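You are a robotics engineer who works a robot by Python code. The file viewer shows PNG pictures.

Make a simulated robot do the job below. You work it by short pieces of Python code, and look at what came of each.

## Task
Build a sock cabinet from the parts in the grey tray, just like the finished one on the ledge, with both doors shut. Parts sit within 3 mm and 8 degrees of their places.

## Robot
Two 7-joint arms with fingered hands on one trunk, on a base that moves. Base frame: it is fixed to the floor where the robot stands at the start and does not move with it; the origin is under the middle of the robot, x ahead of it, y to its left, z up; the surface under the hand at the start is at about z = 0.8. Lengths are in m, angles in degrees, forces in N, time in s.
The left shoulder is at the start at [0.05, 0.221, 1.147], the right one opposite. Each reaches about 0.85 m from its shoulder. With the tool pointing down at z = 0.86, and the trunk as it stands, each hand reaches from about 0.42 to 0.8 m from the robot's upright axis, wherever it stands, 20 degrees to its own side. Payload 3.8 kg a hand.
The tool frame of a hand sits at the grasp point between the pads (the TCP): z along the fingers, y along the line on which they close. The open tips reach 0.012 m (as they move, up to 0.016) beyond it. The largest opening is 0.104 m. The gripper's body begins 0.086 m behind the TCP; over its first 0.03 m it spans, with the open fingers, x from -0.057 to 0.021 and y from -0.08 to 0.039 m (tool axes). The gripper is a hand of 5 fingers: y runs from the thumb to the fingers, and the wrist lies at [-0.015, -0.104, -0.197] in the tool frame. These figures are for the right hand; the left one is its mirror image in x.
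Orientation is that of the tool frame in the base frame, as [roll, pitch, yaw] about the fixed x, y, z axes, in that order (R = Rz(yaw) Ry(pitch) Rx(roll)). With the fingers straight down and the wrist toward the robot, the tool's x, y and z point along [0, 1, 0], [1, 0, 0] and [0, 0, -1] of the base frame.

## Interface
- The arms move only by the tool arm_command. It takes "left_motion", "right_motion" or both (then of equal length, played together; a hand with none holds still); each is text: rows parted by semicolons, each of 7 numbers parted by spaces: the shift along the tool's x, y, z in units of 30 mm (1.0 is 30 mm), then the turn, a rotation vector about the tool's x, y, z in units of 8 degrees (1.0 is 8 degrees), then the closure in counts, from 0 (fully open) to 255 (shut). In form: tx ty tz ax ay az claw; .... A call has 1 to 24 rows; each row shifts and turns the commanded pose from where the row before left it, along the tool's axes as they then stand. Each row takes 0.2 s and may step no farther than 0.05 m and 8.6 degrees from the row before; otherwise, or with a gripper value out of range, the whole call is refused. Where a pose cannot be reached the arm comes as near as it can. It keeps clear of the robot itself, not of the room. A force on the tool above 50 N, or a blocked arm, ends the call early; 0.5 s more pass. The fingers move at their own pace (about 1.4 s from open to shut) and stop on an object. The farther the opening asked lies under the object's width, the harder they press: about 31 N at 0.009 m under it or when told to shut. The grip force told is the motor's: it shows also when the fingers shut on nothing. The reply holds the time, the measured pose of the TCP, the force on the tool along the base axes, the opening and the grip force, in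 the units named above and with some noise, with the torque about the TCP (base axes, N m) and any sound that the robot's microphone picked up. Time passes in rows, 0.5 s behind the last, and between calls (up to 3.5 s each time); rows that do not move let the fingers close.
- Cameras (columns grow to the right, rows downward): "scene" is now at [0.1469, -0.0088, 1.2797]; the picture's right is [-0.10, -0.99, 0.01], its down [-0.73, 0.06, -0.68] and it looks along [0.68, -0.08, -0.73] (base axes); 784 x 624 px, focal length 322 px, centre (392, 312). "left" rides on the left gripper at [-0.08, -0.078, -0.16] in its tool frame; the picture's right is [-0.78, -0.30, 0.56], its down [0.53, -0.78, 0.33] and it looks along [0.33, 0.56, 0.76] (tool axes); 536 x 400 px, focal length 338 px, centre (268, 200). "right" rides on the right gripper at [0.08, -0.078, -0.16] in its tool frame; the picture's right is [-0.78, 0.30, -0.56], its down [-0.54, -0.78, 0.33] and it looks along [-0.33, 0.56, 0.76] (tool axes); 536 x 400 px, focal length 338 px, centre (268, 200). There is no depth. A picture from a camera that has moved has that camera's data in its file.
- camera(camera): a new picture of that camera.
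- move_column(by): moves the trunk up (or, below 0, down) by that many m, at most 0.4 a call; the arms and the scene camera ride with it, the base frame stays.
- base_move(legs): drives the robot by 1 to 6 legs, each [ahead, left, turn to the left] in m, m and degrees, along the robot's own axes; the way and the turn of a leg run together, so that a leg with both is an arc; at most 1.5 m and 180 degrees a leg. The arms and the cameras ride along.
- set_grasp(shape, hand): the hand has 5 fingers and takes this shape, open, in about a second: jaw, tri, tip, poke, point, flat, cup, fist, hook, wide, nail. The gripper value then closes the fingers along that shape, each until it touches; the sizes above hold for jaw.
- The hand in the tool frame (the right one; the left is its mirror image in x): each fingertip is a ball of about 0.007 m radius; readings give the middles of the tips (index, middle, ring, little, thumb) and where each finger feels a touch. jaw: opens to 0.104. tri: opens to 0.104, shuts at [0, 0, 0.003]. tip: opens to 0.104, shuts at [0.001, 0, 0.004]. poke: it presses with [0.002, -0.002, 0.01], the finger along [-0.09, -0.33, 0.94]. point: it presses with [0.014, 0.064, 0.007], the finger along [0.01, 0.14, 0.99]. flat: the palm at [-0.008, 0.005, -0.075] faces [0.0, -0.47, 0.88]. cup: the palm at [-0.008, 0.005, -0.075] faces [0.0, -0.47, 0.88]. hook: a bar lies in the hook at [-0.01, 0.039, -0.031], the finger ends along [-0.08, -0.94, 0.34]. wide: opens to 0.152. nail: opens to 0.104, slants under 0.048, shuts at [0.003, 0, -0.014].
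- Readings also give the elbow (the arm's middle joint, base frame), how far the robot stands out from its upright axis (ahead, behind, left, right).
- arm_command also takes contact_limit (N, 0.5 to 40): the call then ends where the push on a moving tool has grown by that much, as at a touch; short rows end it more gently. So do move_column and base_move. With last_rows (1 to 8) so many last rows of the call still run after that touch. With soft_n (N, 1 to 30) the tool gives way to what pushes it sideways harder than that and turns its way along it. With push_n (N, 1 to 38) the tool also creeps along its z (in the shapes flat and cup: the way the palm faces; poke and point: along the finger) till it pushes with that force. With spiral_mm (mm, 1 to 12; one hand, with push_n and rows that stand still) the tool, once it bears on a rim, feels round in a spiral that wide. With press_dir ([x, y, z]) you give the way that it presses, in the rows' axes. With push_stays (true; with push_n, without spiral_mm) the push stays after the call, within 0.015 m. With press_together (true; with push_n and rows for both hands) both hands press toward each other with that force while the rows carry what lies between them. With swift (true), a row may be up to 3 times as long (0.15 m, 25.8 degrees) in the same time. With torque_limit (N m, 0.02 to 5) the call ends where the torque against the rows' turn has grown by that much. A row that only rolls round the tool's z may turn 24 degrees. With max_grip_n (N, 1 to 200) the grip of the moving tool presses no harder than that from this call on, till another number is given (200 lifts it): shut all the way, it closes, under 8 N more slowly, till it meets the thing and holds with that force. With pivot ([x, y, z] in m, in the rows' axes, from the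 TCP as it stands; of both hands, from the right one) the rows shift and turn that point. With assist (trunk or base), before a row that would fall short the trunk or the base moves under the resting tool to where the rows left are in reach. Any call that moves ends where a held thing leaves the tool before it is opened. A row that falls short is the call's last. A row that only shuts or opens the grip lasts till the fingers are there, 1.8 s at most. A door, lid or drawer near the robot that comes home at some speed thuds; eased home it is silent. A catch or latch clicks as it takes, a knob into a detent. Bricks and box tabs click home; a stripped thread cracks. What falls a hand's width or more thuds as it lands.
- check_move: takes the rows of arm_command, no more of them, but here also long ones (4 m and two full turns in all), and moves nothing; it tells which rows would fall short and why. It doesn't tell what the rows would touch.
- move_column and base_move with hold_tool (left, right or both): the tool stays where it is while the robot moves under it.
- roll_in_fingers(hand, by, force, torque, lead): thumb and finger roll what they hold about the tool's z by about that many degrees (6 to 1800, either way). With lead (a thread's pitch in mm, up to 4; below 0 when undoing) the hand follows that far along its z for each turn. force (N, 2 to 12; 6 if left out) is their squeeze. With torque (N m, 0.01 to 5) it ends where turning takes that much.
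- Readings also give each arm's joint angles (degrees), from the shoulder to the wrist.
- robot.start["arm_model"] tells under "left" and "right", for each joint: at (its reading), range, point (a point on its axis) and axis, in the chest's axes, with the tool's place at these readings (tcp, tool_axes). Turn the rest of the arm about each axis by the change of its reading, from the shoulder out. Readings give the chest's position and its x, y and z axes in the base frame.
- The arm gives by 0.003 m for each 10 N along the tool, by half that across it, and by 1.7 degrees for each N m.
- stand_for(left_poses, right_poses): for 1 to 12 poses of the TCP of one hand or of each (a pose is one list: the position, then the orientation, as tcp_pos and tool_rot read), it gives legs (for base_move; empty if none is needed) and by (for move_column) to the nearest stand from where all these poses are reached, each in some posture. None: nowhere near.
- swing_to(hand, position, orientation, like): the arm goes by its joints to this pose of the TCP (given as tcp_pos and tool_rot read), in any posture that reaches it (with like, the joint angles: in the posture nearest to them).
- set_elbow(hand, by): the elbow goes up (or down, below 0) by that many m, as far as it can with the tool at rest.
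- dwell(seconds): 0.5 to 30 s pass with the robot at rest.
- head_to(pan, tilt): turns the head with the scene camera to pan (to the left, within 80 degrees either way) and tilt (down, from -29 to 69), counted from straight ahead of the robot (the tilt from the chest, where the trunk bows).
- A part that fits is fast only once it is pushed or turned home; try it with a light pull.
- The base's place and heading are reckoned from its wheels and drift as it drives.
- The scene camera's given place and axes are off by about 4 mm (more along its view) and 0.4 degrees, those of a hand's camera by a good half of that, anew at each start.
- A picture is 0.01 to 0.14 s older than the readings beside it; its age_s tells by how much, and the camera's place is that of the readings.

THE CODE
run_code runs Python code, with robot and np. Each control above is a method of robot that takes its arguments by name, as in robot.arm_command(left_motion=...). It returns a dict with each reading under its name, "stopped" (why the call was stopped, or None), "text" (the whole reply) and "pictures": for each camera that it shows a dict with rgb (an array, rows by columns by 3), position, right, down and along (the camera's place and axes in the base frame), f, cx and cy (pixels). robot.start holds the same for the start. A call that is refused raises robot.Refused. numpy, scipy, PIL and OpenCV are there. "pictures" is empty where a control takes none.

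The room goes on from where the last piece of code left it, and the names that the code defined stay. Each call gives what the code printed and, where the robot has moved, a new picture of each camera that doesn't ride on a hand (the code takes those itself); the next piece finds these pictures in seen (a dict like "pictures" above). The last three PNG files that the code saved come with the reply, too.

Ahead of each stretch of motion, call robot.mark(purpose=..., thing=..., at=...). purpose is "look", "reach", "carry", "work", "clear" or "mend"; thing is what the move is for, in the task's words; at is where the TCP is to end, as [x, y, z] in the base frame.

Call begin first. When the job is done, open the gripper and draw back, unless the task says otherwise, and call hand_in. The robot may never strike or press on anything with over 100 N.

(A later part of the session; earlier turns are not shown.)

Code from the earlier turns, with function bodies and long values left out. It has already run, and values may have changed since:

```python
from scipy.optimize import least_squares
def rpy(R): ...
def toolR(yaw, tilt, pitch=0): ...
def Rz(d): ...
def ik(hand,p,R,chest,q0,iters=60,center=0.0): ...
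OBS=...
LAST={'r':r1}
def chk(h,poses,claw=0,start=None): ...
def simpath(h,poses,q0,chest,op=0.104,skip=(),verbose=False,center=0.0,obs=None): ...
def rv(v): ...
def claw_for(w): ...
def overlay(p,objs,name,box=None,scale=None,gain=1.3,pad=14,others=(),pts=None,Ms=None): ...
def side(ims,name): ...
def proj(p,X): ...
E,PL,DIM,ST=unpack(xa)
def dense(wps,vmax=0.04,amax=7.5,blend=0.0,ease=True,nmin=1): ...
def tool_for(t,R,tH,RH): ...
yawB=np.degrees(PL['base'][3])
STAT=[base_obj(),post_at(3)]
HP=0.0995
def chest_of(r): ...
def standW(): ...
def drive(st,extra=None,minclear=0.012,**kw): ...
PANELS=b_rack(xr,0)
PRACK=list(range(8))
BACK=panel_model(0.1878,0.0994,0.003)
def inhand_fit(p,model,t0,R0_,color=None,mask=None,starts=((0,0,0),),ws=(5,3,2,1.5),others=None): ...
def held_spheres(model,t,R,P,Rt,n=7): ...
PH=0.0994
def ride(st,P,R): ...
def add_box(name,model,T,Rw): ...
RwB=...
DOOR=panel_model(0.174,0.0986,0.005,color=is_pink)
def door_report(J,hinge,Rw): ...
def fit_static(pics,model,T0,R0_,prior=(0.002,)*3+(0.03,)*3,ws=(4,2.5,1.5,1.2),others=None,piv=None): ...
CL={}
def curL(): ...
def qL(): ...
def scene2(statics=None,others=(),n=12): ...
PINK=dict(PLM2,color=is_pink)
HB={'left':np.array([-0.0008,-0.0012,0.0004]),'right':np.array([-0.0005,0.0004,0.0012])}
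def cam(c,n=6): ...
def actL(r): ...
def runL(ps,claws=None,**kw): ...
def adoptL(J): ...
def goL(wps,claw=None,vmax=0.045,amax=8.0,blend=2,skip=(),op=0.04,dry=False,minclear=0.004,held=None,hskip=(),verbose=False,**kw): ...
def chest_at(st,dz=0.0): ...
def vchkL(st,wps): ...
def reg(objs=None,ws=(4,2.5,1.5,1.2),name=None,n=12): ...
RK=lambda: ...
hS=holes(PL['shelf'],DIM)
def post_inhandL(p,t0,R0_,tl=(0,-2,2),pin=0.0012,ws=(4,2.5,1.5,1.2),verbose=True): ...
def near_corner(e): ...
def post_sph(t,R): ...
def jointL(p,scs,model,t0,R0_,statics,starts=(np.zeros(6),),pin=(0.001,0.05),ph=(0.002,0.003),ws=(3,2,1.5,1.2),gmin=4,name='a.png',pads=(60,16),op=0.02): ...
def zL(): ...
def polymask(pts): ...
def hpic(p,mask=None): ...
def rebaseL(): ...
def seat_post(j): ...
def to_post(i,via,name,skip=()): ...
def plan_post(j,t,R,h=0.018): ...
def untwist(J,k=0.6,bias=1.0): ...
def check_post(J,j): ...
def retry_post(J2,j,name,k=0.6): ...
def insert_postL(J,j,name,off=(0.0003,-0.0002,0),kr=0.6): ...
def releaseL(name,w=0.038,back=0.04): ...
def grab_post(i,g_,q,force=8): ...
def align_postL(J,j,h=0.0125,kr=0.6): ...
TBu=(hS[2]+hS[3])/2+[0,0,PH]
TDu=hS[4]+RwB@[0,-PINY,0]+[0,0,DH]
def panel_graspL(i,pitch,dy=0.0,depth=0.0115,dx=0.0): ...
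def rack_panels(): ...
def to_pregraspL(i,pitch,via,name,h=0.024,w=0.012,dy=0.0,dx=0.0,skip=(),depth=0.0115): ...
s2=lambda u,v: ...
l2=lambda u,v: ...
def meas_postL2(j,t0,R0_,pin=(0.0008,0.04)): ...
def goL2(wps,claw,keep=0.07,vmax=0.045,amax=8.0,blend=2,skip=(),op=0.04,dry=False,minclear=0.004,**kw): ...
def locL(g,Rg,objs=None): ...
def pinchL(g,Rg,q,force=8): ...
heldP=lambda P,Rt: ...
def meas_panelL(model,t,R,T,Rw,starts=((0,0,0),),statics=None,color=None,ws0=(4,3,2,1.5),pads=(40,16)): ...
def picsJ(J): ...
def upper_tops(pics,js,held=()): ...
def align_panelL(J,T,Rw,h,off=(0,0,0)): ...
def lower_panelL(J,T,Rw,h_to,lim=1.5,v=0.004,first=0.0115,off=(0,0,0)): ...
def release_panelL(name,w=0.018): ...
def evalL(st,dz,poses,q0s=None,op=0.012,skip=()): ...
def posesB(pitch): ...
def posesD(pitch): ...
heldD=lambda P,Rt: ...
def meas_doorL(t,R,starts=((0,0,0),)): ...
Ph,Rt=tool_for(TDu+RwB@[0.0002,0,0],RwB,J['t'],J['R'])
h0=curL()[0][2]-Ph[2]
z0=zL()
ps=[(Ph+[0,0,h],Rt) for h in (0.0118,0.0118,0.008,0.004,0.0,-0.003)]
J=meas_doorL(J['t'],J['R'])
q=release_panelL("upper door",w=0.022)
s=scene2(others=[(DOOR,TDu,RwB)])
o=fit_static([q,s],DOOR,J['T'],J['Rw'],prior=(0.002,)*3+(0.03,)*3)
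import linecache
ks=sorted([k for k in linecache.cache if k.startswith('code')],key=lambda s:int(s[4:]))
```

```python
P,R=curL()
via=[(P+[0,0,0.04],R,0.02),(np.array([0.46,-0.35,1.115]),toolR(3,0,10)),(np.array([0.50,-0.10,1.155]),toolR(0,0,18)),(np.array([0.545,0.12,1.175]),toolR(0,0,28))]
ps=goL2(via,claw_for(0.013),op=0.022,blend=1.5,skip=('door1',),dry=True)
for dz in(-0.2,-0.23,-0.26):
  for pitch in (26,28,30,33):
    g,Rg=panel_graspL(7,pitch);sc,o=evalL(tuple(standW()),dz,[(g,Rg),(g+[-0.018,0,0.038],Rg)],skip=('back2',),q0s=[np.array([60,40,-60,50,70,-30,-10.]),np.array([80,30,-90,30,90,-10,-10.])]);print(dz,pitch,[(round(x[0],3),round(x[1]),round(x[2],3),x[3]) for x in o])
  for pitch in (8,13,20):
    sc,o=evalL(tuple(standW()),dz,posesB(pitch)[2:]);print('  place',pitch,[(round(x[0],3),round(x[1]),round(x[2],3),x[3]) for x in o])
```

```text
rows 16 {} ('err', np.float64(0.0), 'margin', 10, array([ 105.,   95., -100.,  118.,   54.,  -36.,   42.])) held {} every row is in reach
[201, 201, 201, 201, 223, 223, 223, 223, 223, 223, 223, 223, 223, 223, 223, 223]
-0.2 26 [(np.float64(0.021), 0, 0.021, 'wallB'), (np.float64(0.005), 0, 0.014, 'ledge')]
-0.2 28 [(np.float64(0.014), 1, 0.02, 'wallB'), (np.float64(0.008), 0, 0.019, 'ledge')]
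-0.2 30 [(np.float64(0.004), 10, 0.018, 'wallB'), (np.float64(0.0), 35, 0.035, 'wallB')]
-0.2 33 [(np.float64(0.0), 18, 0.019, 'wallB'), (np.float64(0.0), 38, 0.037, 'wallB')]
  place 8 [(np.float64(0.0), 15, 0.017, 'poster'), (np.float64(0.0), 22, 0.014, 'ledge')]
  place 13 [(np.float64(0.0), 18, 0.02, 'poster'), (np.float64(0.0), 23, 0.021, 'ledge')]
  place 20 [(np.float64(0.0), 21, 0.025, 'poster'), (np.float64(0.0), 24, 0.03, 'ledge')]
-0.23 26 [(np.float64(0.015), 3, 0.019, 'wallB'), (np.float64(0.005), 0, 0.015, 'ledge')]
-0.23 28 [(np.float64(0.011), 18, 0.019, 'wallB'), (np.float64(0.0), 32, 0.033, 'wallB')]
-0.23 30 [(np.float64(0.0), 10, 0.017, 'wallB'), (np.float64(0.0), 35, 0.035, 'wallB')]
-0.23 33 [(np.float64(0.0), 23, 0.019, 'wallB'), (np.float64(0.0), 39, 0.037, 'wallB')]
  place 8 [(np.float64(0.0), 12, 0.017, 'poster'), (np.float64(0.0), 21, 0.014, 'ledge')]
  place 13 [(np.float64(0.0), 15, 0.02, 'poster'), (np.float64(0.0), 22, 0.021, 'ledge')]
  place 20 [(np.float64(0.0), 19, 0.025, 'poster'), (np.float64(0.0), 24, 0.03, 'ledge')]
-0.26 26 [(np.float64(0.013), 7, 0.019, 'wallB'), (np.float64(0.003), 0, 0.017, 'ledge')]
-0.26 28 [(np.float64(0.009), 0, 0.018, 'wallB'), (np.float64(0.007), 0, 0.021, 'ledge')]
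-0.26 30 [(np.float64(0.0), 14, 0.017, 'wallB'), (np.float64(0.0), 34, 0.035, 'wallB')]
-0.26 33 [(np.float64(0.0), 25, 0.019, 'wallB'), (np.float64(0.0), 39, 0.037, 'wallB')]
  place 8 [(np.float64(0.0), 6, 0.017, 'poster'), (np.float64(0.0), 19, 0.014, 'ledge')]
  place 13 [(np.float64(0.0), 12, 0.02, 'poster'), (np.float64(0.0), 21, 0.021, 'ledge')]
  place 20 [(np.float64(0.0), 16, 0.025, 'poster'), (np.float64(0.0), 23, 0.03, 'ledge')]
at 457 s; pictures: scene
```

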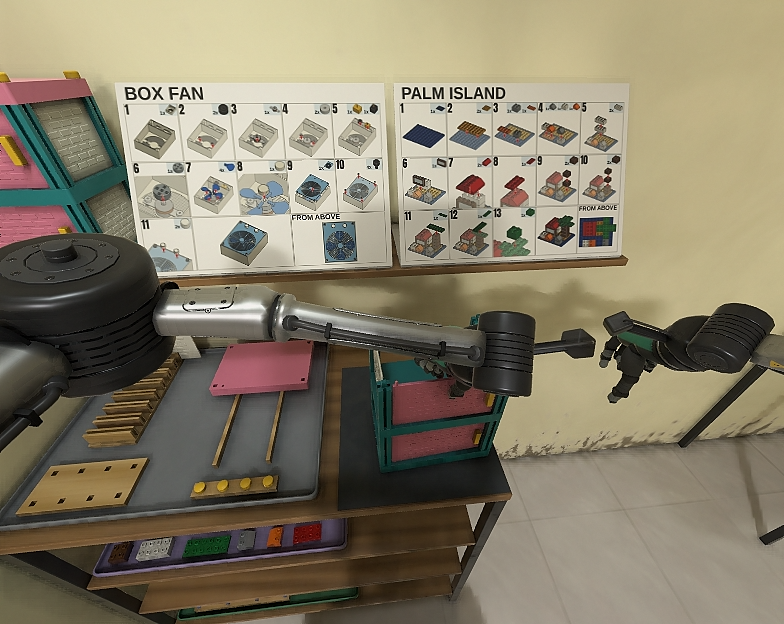

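```python
def pathB(st,pitch,pp,dz=0,q0=None,verbose=False):
    g,Rg=panel_graspL(7,pitch);Rp=toolR(yawB,0,pp);Ph=TBu+[0,0,-0.009]
    w=[(np.array([0.60,0.16,0.98]),Rg),(g+[-0.015,-0.01,0.04],Rg),(g,Rg),(g+[-0.018,0,0.038],Rg),(g+[-0.026,-0.1,0.042],Rg),(np.array([0.60,0.02,0.99]),toolR(0,0,20)),(np.array([0.53,-0.1,1.12]),Rp),(np.array([0.535,-0.25,1.18]),Rp),(Ph+[0,0,HP+0.02],Rp),(Ph,Rp)]
    ps=dense(w,0.04,8,0,False);ch=chest_at(st,dz);q=ik('left',*w[0],ch,np.array([85.,75,-100,90,90,-20,10]) if q0 is None else q0,iters=40)[0]
    return simpath('left',ps,q,ch,op=0.012,skip=('back2',),verbose=verbose)
for st in [(0.05,-0.2,-10),(0.05,-0.22,-8),(0.06,-0.23,-5),(0.07,-0.24,-5),(0.07,-0.24,-10),(0.07,-0.22,0),(0.08,-0.24,0)]:
    print(st,pathB(st,28,13))
```

```text
(0.05, -0.2, -10) ({'wallL': 0.001, 'wallB': 0.023, 'ledge': 0.008, 'poster': 0.02, 'post2_1': 0.047, 'peg2_1': 0.048}, 'err', np.float64(0.0), 'margin', 10, array([  97.,   -3., -108.,   76.,   49.,  -80.,  104.]))
(0.05, -0.22, -8) ({'wallL': 0.019, 'wallB': 0.023, 'ledge': 0.008, 'poster': 0.02, 'post2_1': 0.047, 'peg2_1': 0.048}, 'err', np.float64(0.0), 'margin', 10, array([ 100.,   -3., -112.,   79.,   51.,  -78.,  105.]))
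(0.06, -0.23, -5) ({'wallL': 0.027, 'wallB': 0.023, 'ledge': 0.008, 'poster': 0.02, 'post2_1': 0.047, 'peg2_1': 0.048}, 'err', np.float64(0.0), 'margin', 10, array([  97.,   -3., -108.,   81.,   47.,  -80.,  104.]))
(0.07, -0.24, -5) ({'wallL': 0.034, 'wallB': 0.023, 'ledge': 0.008, 'poster': 0.02, 'post2_1': 0.047, 'peg2_1': 0.048}, 'err', np.float64(0.0), 'margin', 7, array([ 103.,   -3., -113.,   85.,   53.,  -77.,  109.]))
(0.07, -0.24, -10) ({'wallL': 0.035, 'wallB': 0.023, 'ledge': 0.008, 'poster': 0.02, 'post2_1': 0.047, 'peg2_1': 0.048}, 'err', np.float64(0.0), 'margin', 3, array([ 107.,    1., -118.,   89.,   56.,  -76.,  114.]))
(0.07, -0.22, 0) ({'wallL': 0.017, 'wallB': 0.023, 'ledge': 0.008, 'poster': 0.02, 'post2_1': 0.047, 'peg2_1': 0.048}, 'err', np.float64(0.0), 'margin', 13, array([ 86.,  -9., -97.,  75.,  36., -85.,  95.]))
(0.08, -0.24, 0) ({'wallL': 0.033, 'wallB': 0.023, 'ledge': 0.008, 'poster': 0.02, 'post2_1': 0.047, 'peg2_1': 0.048}, 'err', np.float64(0.0), 'margin', 9, array([  90.,   -5., -100.,   82.,   39.,  -85.,   99.]))
at 457 s; pictures: none, as the robot has not moved
```

```python
STH=(0.06,-0.23,-4)
P,R=curL();g,Rg=panel_graspL(7,28);Pe,Re=ride(STH,np.array([0.61,0.16,0.985]),Rg);print(Pe,rpy(Re))
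via=[(P+[0,0,0.04],R,0.02),(np.array([0.46,-0.35,1.115]),toolR(3,0,10)),(np.array([0.485,-0.2,1.11]),toolR(3,0,15)),(Pe,Re)]
robot.mark(purpose="reach",thing="upper back panel in the grey tray",at=[float(v) for v in g])
r=goL2(via,claw_for(0.014),op=0.022,blend=1.5,skip=('door1',),minclear=0.01)
assert r['stopped'] is None
r=drive(STH)
reg(name='a.png')
```

```text
[0.5455 0.1535 0.985 ] [152.       0.      94.4946]
rows 17 {} ('err', np.float64(0.0), 'margin', 11, array([  89.,   87., -117.,  107.,  -11.,  -24.,  103.])) held {} every row is in reach
t 461.1 stop None | left [0.5466, 0.1585, 0.9891] [152.0, -0.3, 94.9] F [0.1, -0.2, -0.3] w 0.0129 g 0.0 q [84.1, 88.7, -109.9, 108.3, -6.4, -23.5, 98.0]
swept {'wallL': 0.02, 'ledge': 0.047}
t 462.7 stop None | right [0.4743, -0.6912, 0.9884] [180.0, -4.0, 63.5] F [-0.1, -1.0, 0.2] w 0.0664 g 0.1 q [89.9, 94.0, -104.0, 115.5, -127.6, 49.7, -118.7]
stand [ 0.0562 -0.2305 -4.1054] [0.555, 0.349, 0.573, 0.577]
reg shift mm [ 0.1 -0. ] deg 0.24 n 1700 med 0.2 ODO [-0.0031 -0.0004 -0.0046]
at 463 s; pictures: scene, a.png
```

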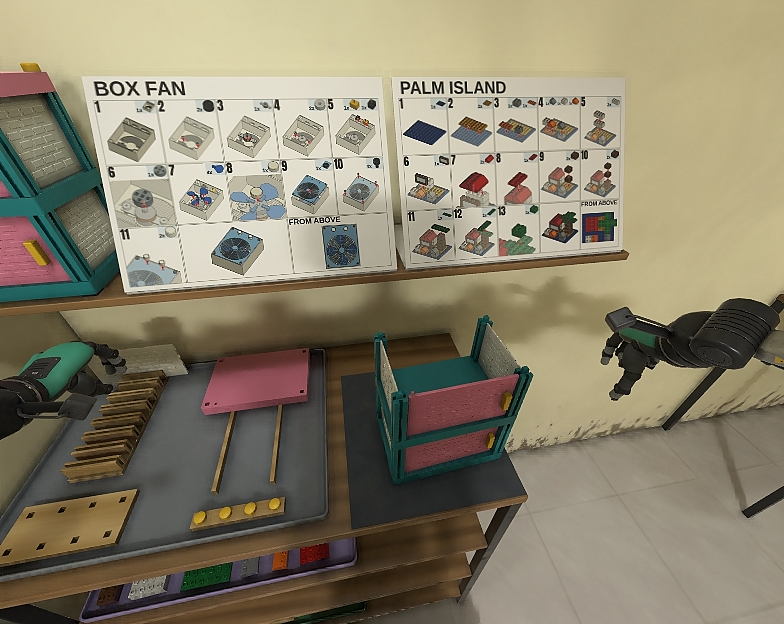

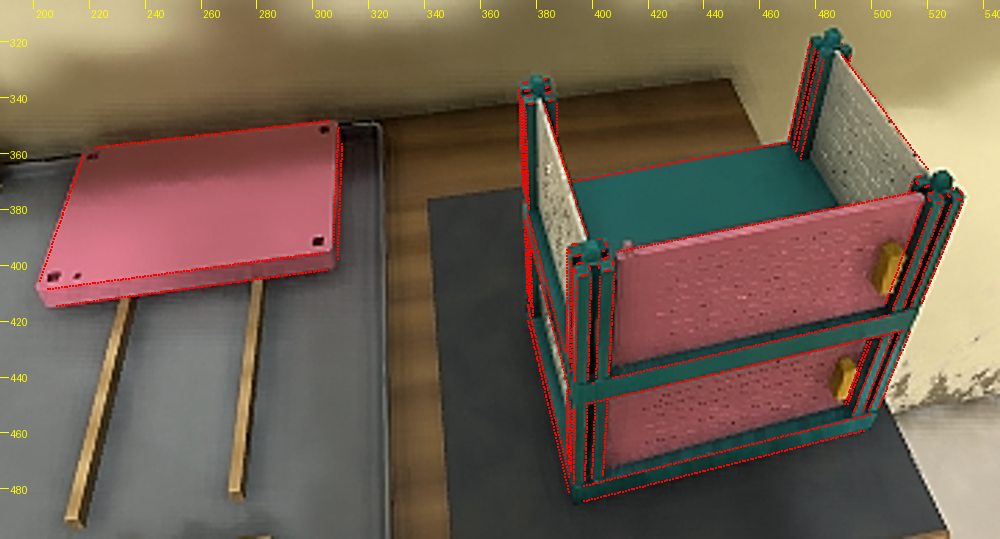

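```python
CL['p']=CL['p']+HB['left'];print(curL()[0])
for pitch in (26,28,30):
    g,Rg=panel_graspL(7,pitch,depth=0.013)
    w=[(np.array([0.70,0.215,0.955]),Rg),(g+[-0.008,-0.002,0.031],Rg,0.025)]
    ps=dense([curL()]+w+[(g,Rg,0.01),(g+[0,0,0.021],Rg,0.01),(g+[-0.018,-0.004,0.038],Rg,0.01),(g+[-0.026,-0.1,0.042],Rg)],0.04,8,0,False)
    print(pitch,simpath('left',ps,qL(),chest_of(LAST['r']),op=0.013,verbose=(pitch==28)),chk('left',ps,220,start=curL()))
```

```text
[0.6081 0.1623 0.9899]
26 ({'wallL': 0.028, 'wallB': 0.014, 'ledge': 0.016, 'poster': 0.035, 'back2': 0.001, 'wood': 0.046}, 'err', np.float64(0.0), 'margin', 28, array([  87.,   57., -119.,   71.,   -7.,  -15.,  113.])) every row is in reach
[0.641 0.181 0.977] [  83.   83. -110.   98.  -10.  -19.  103.] 0.0 [0.176 0.27  1.258] {'wallL': 0.028}
[0.674 0.2   0.965] [  80.   76. -108.   87.  -15.  -14.  110.] 0.0 [0.205 0.259 1.25 ] {'wallL': 0.039}
[0.705 0.217 0.954] [  75.   70. -102.   75.  -22.   -8.  118.] 0.0 [0.23  0.245 1.235] {}
[0.727 0.226 0.947] [ 70.  65. -96.  65. -26.  -4. 120.] 0.0 [0.248 0.232 1.22 ] {'back2': 0.039}
[0.749 0.235 0.94 ] [ 65.  59. -87.  55. -30.   1. 120.] 0.0 [0.266 0.213 1.2  ] {'wallB': 0.037, 'ledge': 0.031, 'back2': 0.022}
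[0.764 0.24  0.932] [ 61.  53. -78.  45. -32.   6. 117.] 0.0 [0.281 0.194 1.182] {'wallB': 0.022, 'ledge': 0.026, 'back2': 0.012}
[0.766 0.241 0.922] [ 59.  51. -73.  41. -33.   8. 113.] 0.0 [0.285 0.184 1.171] {'wallB': 0.02, 'ledge': 0.033, 'back2': 0.005}
[0.769 0.242 0.913] [ 57.  48. -68.  36. -33.  10. 109.] 0.0 [0.291 0.173 1.162] {'wallB': 0.017, 'ledge': 0.04, 'back2': 0.001}
[0.771 0.242 0.906] [ 56.  45. -64.  32. -32.  12. 105.] 0.0 [0.297 0.162 1.156] {'wallB': 0.015, 'back2': 0.003}
[0.771 0.242 0.916] [ 57.  47. -68.  35. -33.  11. 109.] 0.0 [0.293 0.172 1.163] {'wallB': 0.015, 'ledge': 0.036, 'back2': 0.003}
[0.771 0.242 0.925] [ 59.  50. -73.  38. -34.   9. 113.] 0.0 [0.29  0.179 1.171] {'wallB': 0.015, 'ledge': 0.028, 'back2': 0.003}
[0.764 0.241 0.932] [ 61.  53. -77.  45. -34.   6. 118.] 0.0 [0.28  0.194 1.181] {'wallB': 0.022, 'ledge': 0.026, 'back2': 0.012}
[0.757 0.239 0.939] [ 63.  57. -83.  50. -34.   4. 121.] 0.0 [0.273 0.205 1.192] {'wallB': 0.029, 'ledge': 0.026, 'back2': 0.02}
[0.752 0.221 0.943] [ 70.  59. -95.  57. -33.  -2. 127.] 0.0 [0.27  0.213 1.21 ] {'wallB': 0.035, 'ledge': 0.028, 'back2': 0.025}
[0.748 0.181 0.945] [  81.   59. -113.   65.  -25.  -10.  129.] 0.0 [0.279 0.212 1.235] {'wallB': 0.038, 'ledge': 0.03, 'back2': 0.027}
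[0.745 0.142 0.947] [  88.   57. -122.   72.  -17.  -17.  126.] 0.0 [0.288 0.207 1.25 ] {'ledge': 0.031, 'back2': 0.029}
28 ({'wallL': 0.028, 'wallB': 0.015, 'ledge': 0.026, 'poster': 0.046, 'back2': 0.001, 'wood': 0.046}, 'err', np.float64(0.0), 'margin', 25, array([  88.,   57., -122.,   72.,  -17.,  -17.,  126.])) every row is in reach
30 ({'wallL': 0.028, 'wallB': 0.017, 'ledge': 0.037, 'back2': 0.001, 'wood': 0.045}, 'err', np.float64(0.0), 'margin', 22, array([  89.,   57., -125.,   72.,  -26.,  -19.,  136.])) every row is in reach
at 463 s; pictures: scene
```

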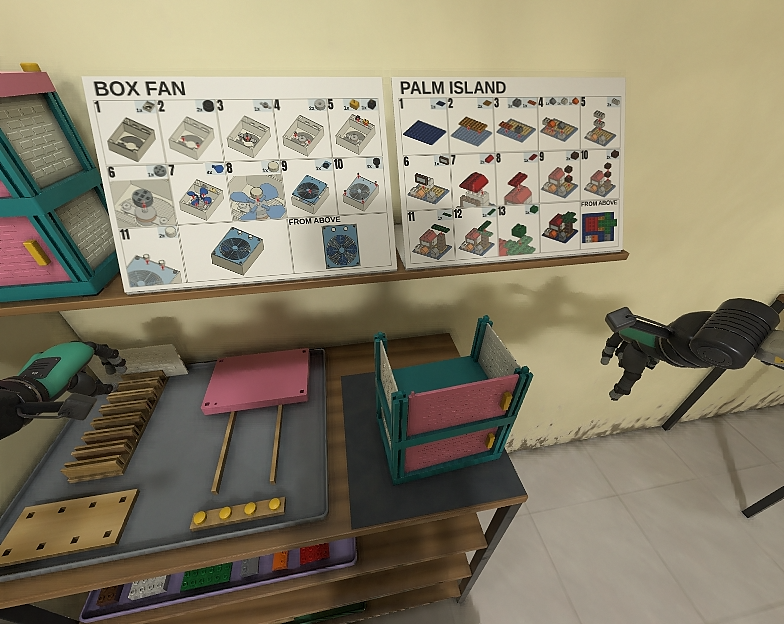

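```python
g,Rg=panel_graspL(7,27,depth=0.013)
r=goL([(np.array([0.70,0.215,0.957]),Rg),(g+[-0.006,-0.001,0.033],Rg,0.025)],claw_for(0.014),op=0.014,blend=1.5,minclear=0.006)
q=locL(g,Rg,rack_panels()+[(PINK,np.array(PL['pink'][:3]),Rz(PL['pink'][3]))])
```

```text
t 464.6 stop None | left [0.7659, 0.2459, 0.9372] [153.0, 0.2, 90.2] F [-0.3, -0.3, 1.1] w 0.0129 g 0.0 q [67.7, 54.0, -90.4, 44.9, -15.1, 5.9, 107.0]
left delta [ 1.3 -3.7 -0.9] [ 0.02  0.06 -0.11] 284 0.36
pre [-2.9 -4.5 31.2] [-0.01 -0.28  0.14] [[-0.008, 0.0146, 0.0041], [0.0099, 0.0138, 0.0046], [0.0004, -0.0149, 0.0024]]
at 465 s; pictures: scene, a.png
```

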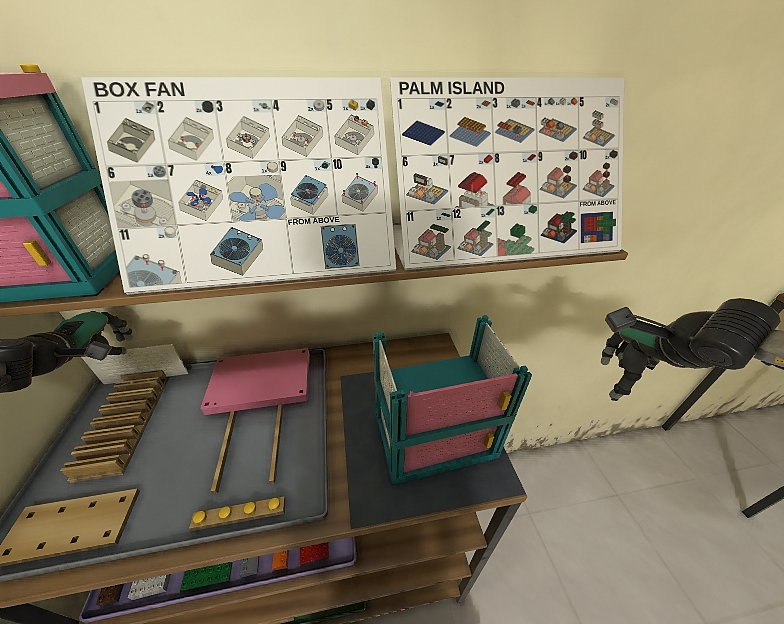

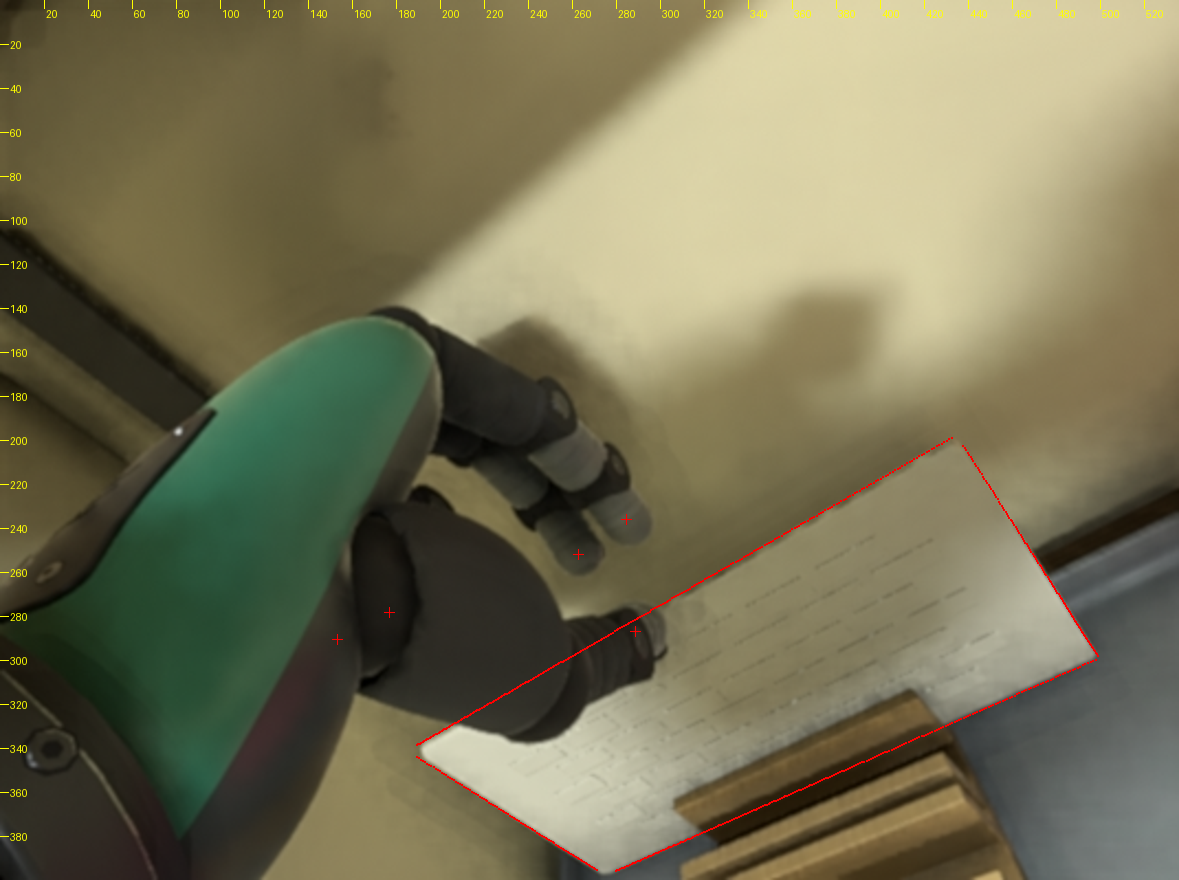

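```python
r=pinchL(g+[0,0,-0.0005],Rg,q,force=8)
tP=Rg.T@(PANELS[7][1]-g);RP_=Rg.T@PANELS[7][2]
robot.mark(purpose="carry",thing="upper back panel",at=[float(v) for v in TBu+[0,0,-0.009]])
P,R=curL()
r=runL(dense([curL(),(P+[0,0,0.023],Rg,0.008),(P+[-0.018,-0.004,0.04],Rg,0.012)],blend=1),255)
p=cam('left',8);tP,RP_,q_,ob=inhand_fit(p,BACK,tP,RP_,starts=[(0,a,0) for a in (0,4,-4,8,-8,14,-14,20,-20)],ws=(6,4,2,1.5))
overlay(q_,ob,'a.png',box=(100,100,536,400),scale=2.6,gain=1.3)
PRACK.remove(7);OBS.pop('back2')
Ph,Rt=tool_for(TBu,RwB,tP,RP_);print(Ph,rpy(Rt))
```

```text
t 466.5 stop None | left [0.7685, 0.2494, 0.9053] [153.0, -0.4, 90.7] F [0.2, 1.1, 0.3] w 0.0129 g 0.0 q [60.4, 47.5, -78.6, 34.2, -14.5, 9.7, 98.0]
t 468.9 stop None | left [0.7696, 0.2493, 0.9053] [153.0, -0.4, 90.7] F [-0.8, 0.6, 0.2] w 0.0005 g 8.2 q [60.8, 47.3, -79.2, 33.8, -14.6, 9.9, 98.5]
    left_mean force: [-0.27, -0.06, 0.02] | left_touch: [[-0.0103, 0.0052, 0.0008], [0.0087, 0.0062, 0.0005], -, -, [-0.0004, -0.0019, 0.0055]]
[[-0.009, 0.0082, 0.0042], [0.0101, 0.009, 0.0043], [0.0, -0.007, 0.0036]]
t 470.6 stop None | left [0.753, 0.245, 0.9453] [153.0, -0.4, 90.3] F [-0.2, -1.6, -0.5] w 0.0001 g 8.7 q [70.9, 59.3, -95.6, 53.6, -14.7, 2.1, 108.9]
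    left_touch: [[-0.0084, 0.0014, 0.0034], [0.0099, 0.0032, 0.0025], -, -, [0.0, -0.0006, 0.0044]]
inhand [184, 143, 133, 123, 123, 122, 122, 110, 74] [ 0.0008  0.0074 -0.0112] turn [  0.2 -12.2  -4.1] 256 0.23
[ 0.5712 -0.4005  1.0373] [165.7936  -0.1842  98.0807]
at 471 s; pictures: scene, a.png
```

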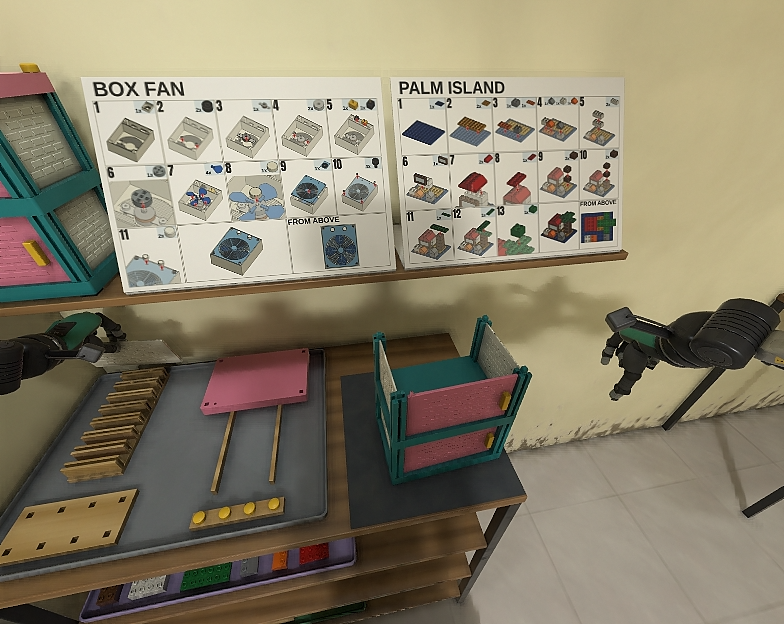

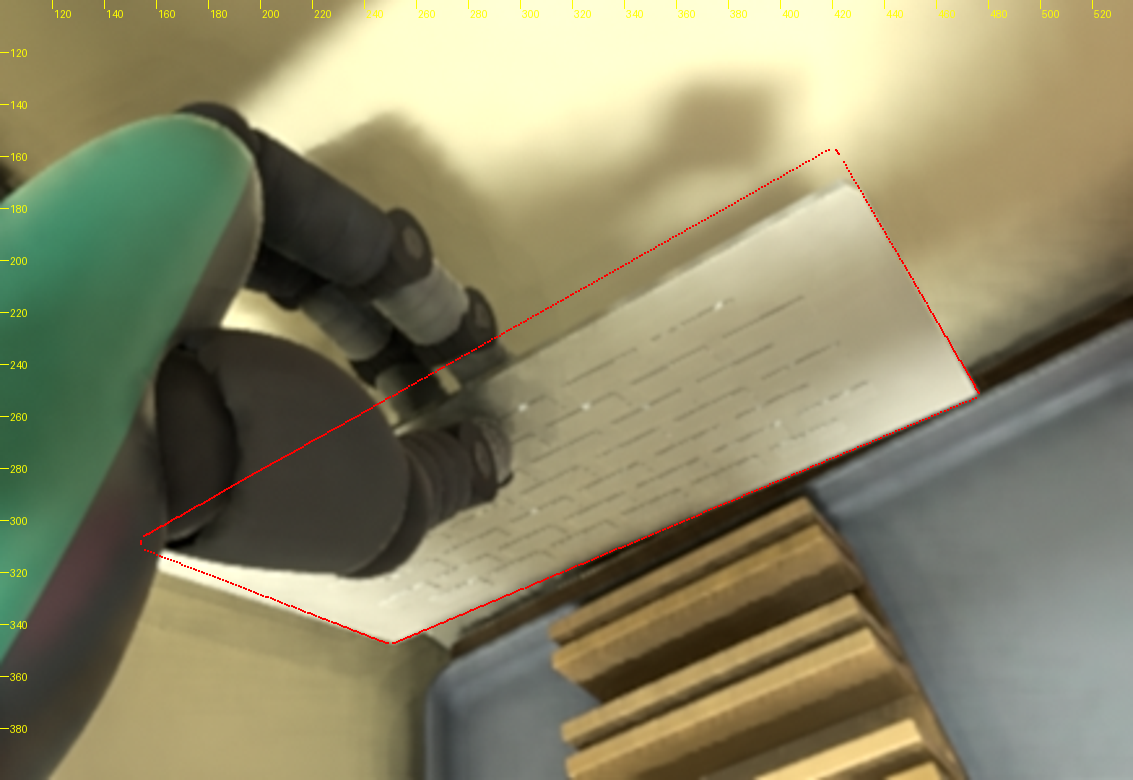

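```python
def pnp_held(q_,pts,t0,R0_):
    P,R=q_['tool'];X=np.array([a for a,_ in pts]);uv=np.array([b for _,b in pts])
    f=lambda x:np.r_[(proj(q_,P+(t0+x[:3]+X@(rv(x[3:])@R0_).T)@R.T)-uv).ravel(),x[:3]/0.01]
    s=least_squares(f,np.zeros(6),x_scale=0.001);print('res',f(s.x)[:2*len(X)].round(1));return t0+s.x[:3],rv(s.x[3:])@R0_
w_=0.0939
t1,R1_=pnp_held(q_,[([0.0015,-w_,0],(426,169.5)),([-0.0015,-w_,-PH],(476,252)),([-0.0015,w_,-PH],(250,347)),([-0.0015,w_,0],(161,319))],np.array([0,0.002,-0.009]),RP_)
print(t1)
tP,RP_,q_,ob=inhand_fit(p,BACK,t1,R1_,starts=[(0,a,0) for a in (0,1,-1)],ws=(3,2,1.5))
overlay(q_,ob,'a.png',box=(100,100,536,400),scale=2.6,gain=1.3)
Ph,Rt=tool_for(TBu,RwB,tP,RP_);print(Ph,rpy(Rt))
```

```text
res [ 0.6 -0.4 -1.4  0.8  2.9 -0.3 -1.7 -0.1]
[ 0.0017  0.0029 -0.0061]
inhand [223, 223, 223] [ 0.0014  0.0008 -0.0089] turn [-0.4 -0.8 -0.2] 299 0.19
[ 0.5764 -0.4003  1.041 ] [170.2055  -0.5563  97.9863]
at 471 s; pictures: a.png
```

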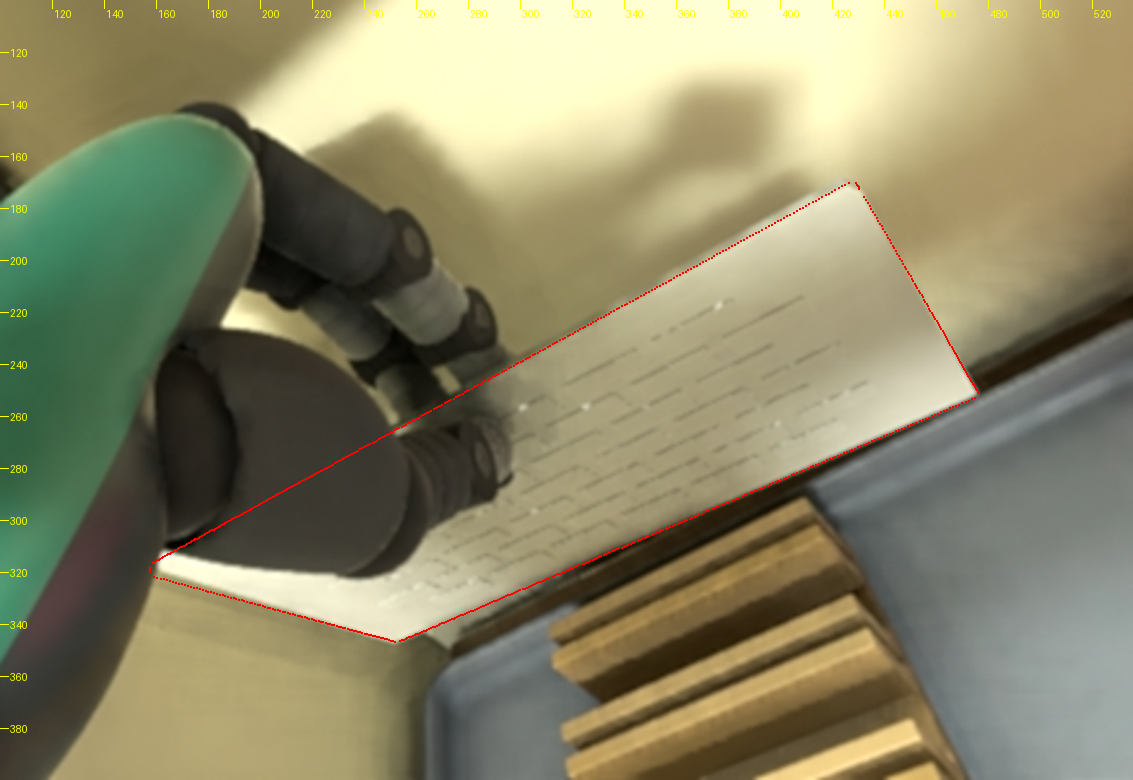

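```python
rebaseL();CL['p']=CL['p']+HB['left'];P,R=curL();print(P)
heldB=lambda P,Rt:held_spheres(BACK,tP,RP_,P,Rt)
wp=[(P+[-0.025,-0.05,0.008],R,0.03),(np.array([0.66,0.11,0.968]),toolR(0,0,25)),(np.array([0.56,0.02,1.02]),toolR(2,0,18)),(np.array([0.525,-0.09,1.13]),Rt),(np.array([0.53,-0.19,1.185]),Rt),(Ph+[-0.025,0.03,HP+0.036],Rt),(Ph+[-0.006,0,HP+0.023],Rt,0.015)]
ps=goL(wp,255,op=0.002,dry=True,held=heldB)
_=simpath('left',ps[1::2]+[(Ph+[0,0,h],Rt) for h in(0.11,0.09,0.06,0.03,0)],qL(),chest_of(LAST['r']),op=0.002,verbose=True)
print(chk('left',ps[1::2]+[(Ph+[0,0,h],Rt) for h in(0.11,0.06,0)],255,start=curL()))
```

```text
[0.7519 0.2404 0.9468]
rows 23 {'ledge': 0.02, 'poster': 0.026} ('err', np.float64(0.0), 'margin', 11, array([ 113.,   -6., -102.,   76.,   67.,  -85.,   95.])) held {'wallL': 0.025, 'post3_1': 0.023, 'peg3_1': 0.014, 'post2_1': 0.023, 'peg2_1': 0.013, 'wood': 0.017, 'sideR1': 0.024, 'sideL1': 0.023} every row is in reach
[0.739 0.215 0.951] [  77.   62. -104.   64.  -13.   -5.  112.] 0.0 [0.264 0.223 1.229] {'ledge': 0.027}
[0.699 0.157 0.96 ] [  90.   68. -120.   85.   -5.  -18.  108.] 0.0 [0.244 0.24  1.259] {}
[0.643 0.095 0.977] [ 100.   74. -127.  105.    5.  -32.   98.] 0.0 [0.219 0.254 1.275] {'ledge': 0.035}
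[0.584 0.041 1.008] [ 108.   78. -129.  122.   16.  -46.   88.] 0.0 [0.199 0.263 1.283] {'wallL': 0.035, 'ledge': 0.038}
[ 0.549 -0.016  1.056] [ 114.   73. -125.  132.   31.  -62.   87.] 0.0 [0.218 0.253 1.302] {}
[ 0.53  -0.076  1.115] [ 120.   61. -117.  133.   49.  -75.   90.] 0.0 [0.263 0.219 1.344] {}
[ 0.528 -0.147  1.161] [ 122.   45. -109.  126.   62.  -82.   95.] 0.0 [0.306 0.162 1.384] {}
[ 0.534 -0.227  1.183] [ 122.   29. -105.  115.   67.  -85.   98.] 0.0 [0.339 0.088 1.405] {}
[ 0.545 -0.313  1.179] [ 119.   12. -103.  100.   68.  -86.  100.] 0.0 [0.359 0.003 1.403] {}
[ 0.556 -0.377  1.173] [ 116.   -1. -103.   85.   69.  -85.   98.] 0.0 [ 0.36  -0.061  1.391] {'poster': 0.04}
[ 0.569 -0.397  1.165] [ 114.   -5. -103.   77.   68.  -84.   96.] 0.0 [ 0.359 -0.085  1.381] {'ledge': 0.038, 'poster': 0.027}
[ 0.576 -0.4    1.151] [ 113.   -6. -105.   75.   67.  -83.   96.] 0.0 [ 0.36  -0.09   1.373] {'ledge': 0.023, 'poster': 0.02}
[ 0.576 -0.4    1.131] [ 111.   -6. -106.   76.   66.  -82.   98.] 0.0 [ 0.363 -0.091  1.364] {'ledge': 0.012, 'poster': 0.02}
[ 0.576 -0.4    1.101] [ 109.   -7. -108.   76.   64.  -80.  100.] 0.0 [ 0.366 -0.094  1.351] {'ledge': 0.006, 'poster': 0.021}
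[ 0.576 -0.4    1.071] [ 106.   -8. -111.   76.   62.  -78.  103.] 0.0 [ 0.368 -0.098  1.337] {'ledge': 0.01, 'poster': 0.026}
[ 0.576 -0.4    1.041] [ 103.   -9. -113.   75.   60.  -77.  105.] 0.0 [ 0.369 -0.102  1.323] {'ledge': 0.015, 'poster': 0.032}
every row is in reach
at 471 s; pictures: scene
```

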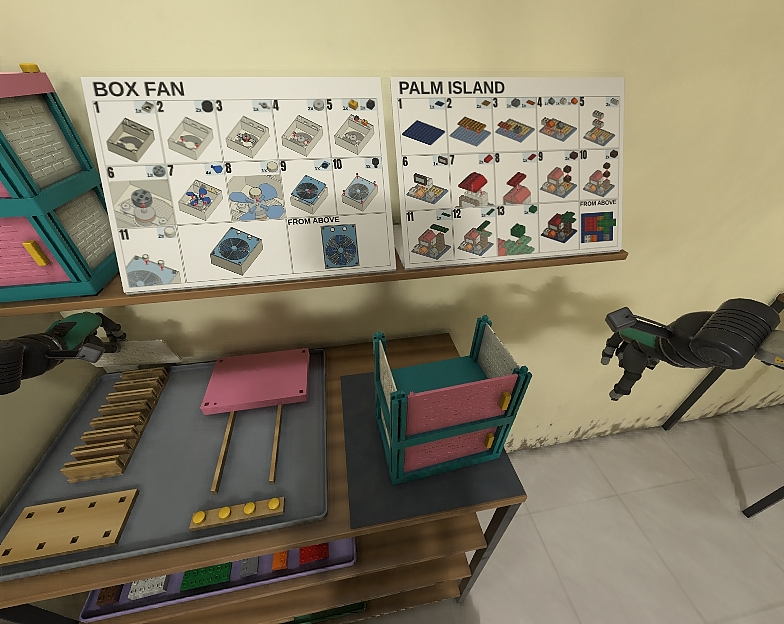

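```python
wp[-1]=(Ph+[-0.008,0,HP+0.024],Rt,0.015)
r=goL(wp,255,op=0.002,held=heldB,minclear=0.01)
J=meas_panelL(BACK,tP,RP_,TBu,RwB,starts=[(0,a,0) for a in (0,2,-2,4,-4,7,-7)]+[(2,0,0),(-2,0,0)],ws0=(5,3,2,1.5))
pj=picsJ(J);tops=upper_tops(pj,(2,3),[(BACK,J['T'],J['Rw'])]);print(rpy(tool_for(TBu,RwB,J['t'],J['R'])[1]))
```

```text
t 475.5 stop None | left [0.5739, -0.3961, 1.1634] [170.3, -0.5, 98.3] F [1.0, 0.4, -0.8] w 0.0 g 8.1 q [106.9, -4.4, -95.0, 76.9, 59.3, -90.3, 93.0]
    left_touch: [[-0.008, 0.0027, 0.0028], [0.0099, 0.0038, 0.0032], -, -, [-0.0001, -0.0006, 0.0036]]
inhand [291, 291, 291, 291, 291, 150, 146, 144, 143] [ 0.0011  0.002  -0.0099] turn [ 0.2 -1.4  0.4] 310 0.09
scene [-0.1  0.8  0.3] [ 0.01 -0.03  0.1 ] 1728 0.19
scores [1841] inhand [ 0.0012  0.0015 -0.0112] d [-0.2 -0.   0. ] hand shift [ 1.   1.  -1.7] [-0.13  0.32 -0.16] n 2522 med 0.19
bottom corners (normal,along,up) mm [array([ -4.8,   0.6, 122.9]), array([ -4. ,   0.6, 123.1])] rot [-0.04 -1.19  0.25]
2 top offset (back,left) mm [-0.1  0. ] twist 0.7 282 0.31 [0.36 0.28]
3 top offset (back,left) mm [-0.2  0.1] twist 2.1 276 0.25 [0.17 0.25]
[171.792   -0.4419  97.6336]
at 475 s; pictures: scene, a.png
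```

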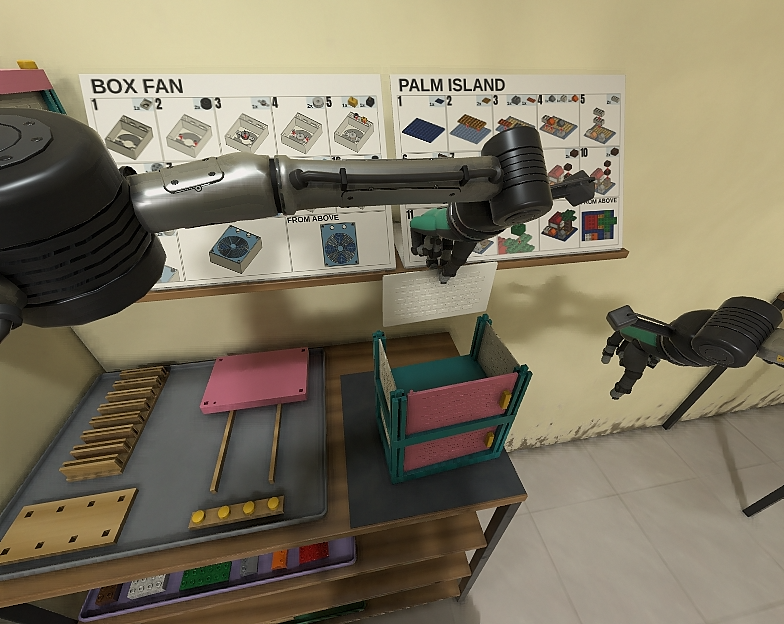

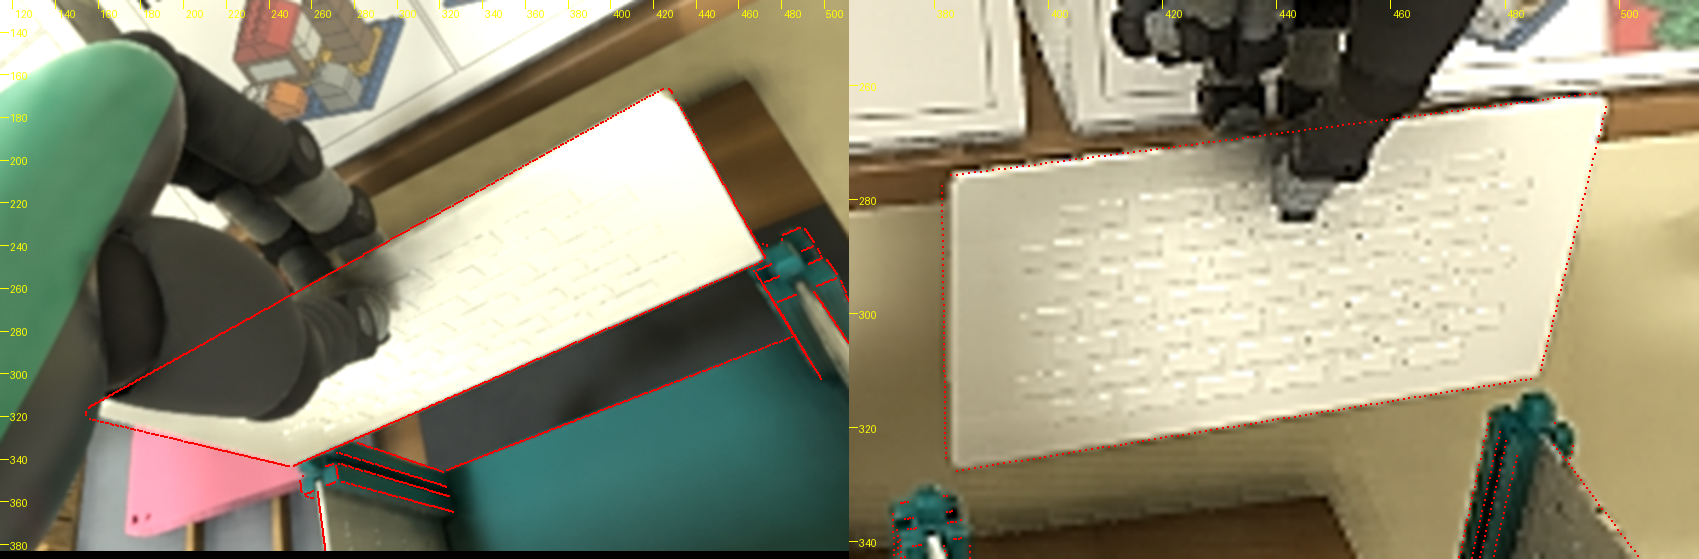

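```python
r=align_panelL(J,TBu,RwB,HP+0.0125,off=(-0.0001,0,0))
G5=[(0,0,0),(0,2,0),(0,-2,0),(2,0,0),(-2,0,0)]
J=meas_panelL(BACK,J['t'],J['R'],TBu,RwB,starts=G5)
```

```text
t 476.6 stop None | left [0.5795, -0.3969, 1.1531] [170.9, -0.7, 98.4] F [0.6, -0.1, -0.1] w 0.0 g 8.3 q [101.7, -4.6, -92.4, 75.2, 54.5, -91.2, 90.9]
    left_touch: [[-0.0079, 0.0033, 0.0029], [0.0099, 0.0039, 0.0032], -, -, [0.0002, -0.0009, 0.004]]
inhand [293, 293, 293, 293, 293] [ 0.0012  0.0019 -0.0104] turn [0.  0.3 0. ] 309 0.09
scene [-0.2  0.7  0.2] [ 0.01 -0.03  0.11] 1698 0.19
scores [1865] inhand [ 0.0012  0.0014 -0.0114] d [-0.2 -0.   0. ] hand shift [ 1.1  0.8 -2.6] [ 0.07  0.27 -0.06] n 2517 med 0.18
bottom corners (normal,along,up) mm [array([ -0.2,   0.5, 113.1]), array([  0.6,   0.5, 111.8])] rot [ 0.41 -0.34  0.26]
at 477 s; pictures: scene, a.png
```

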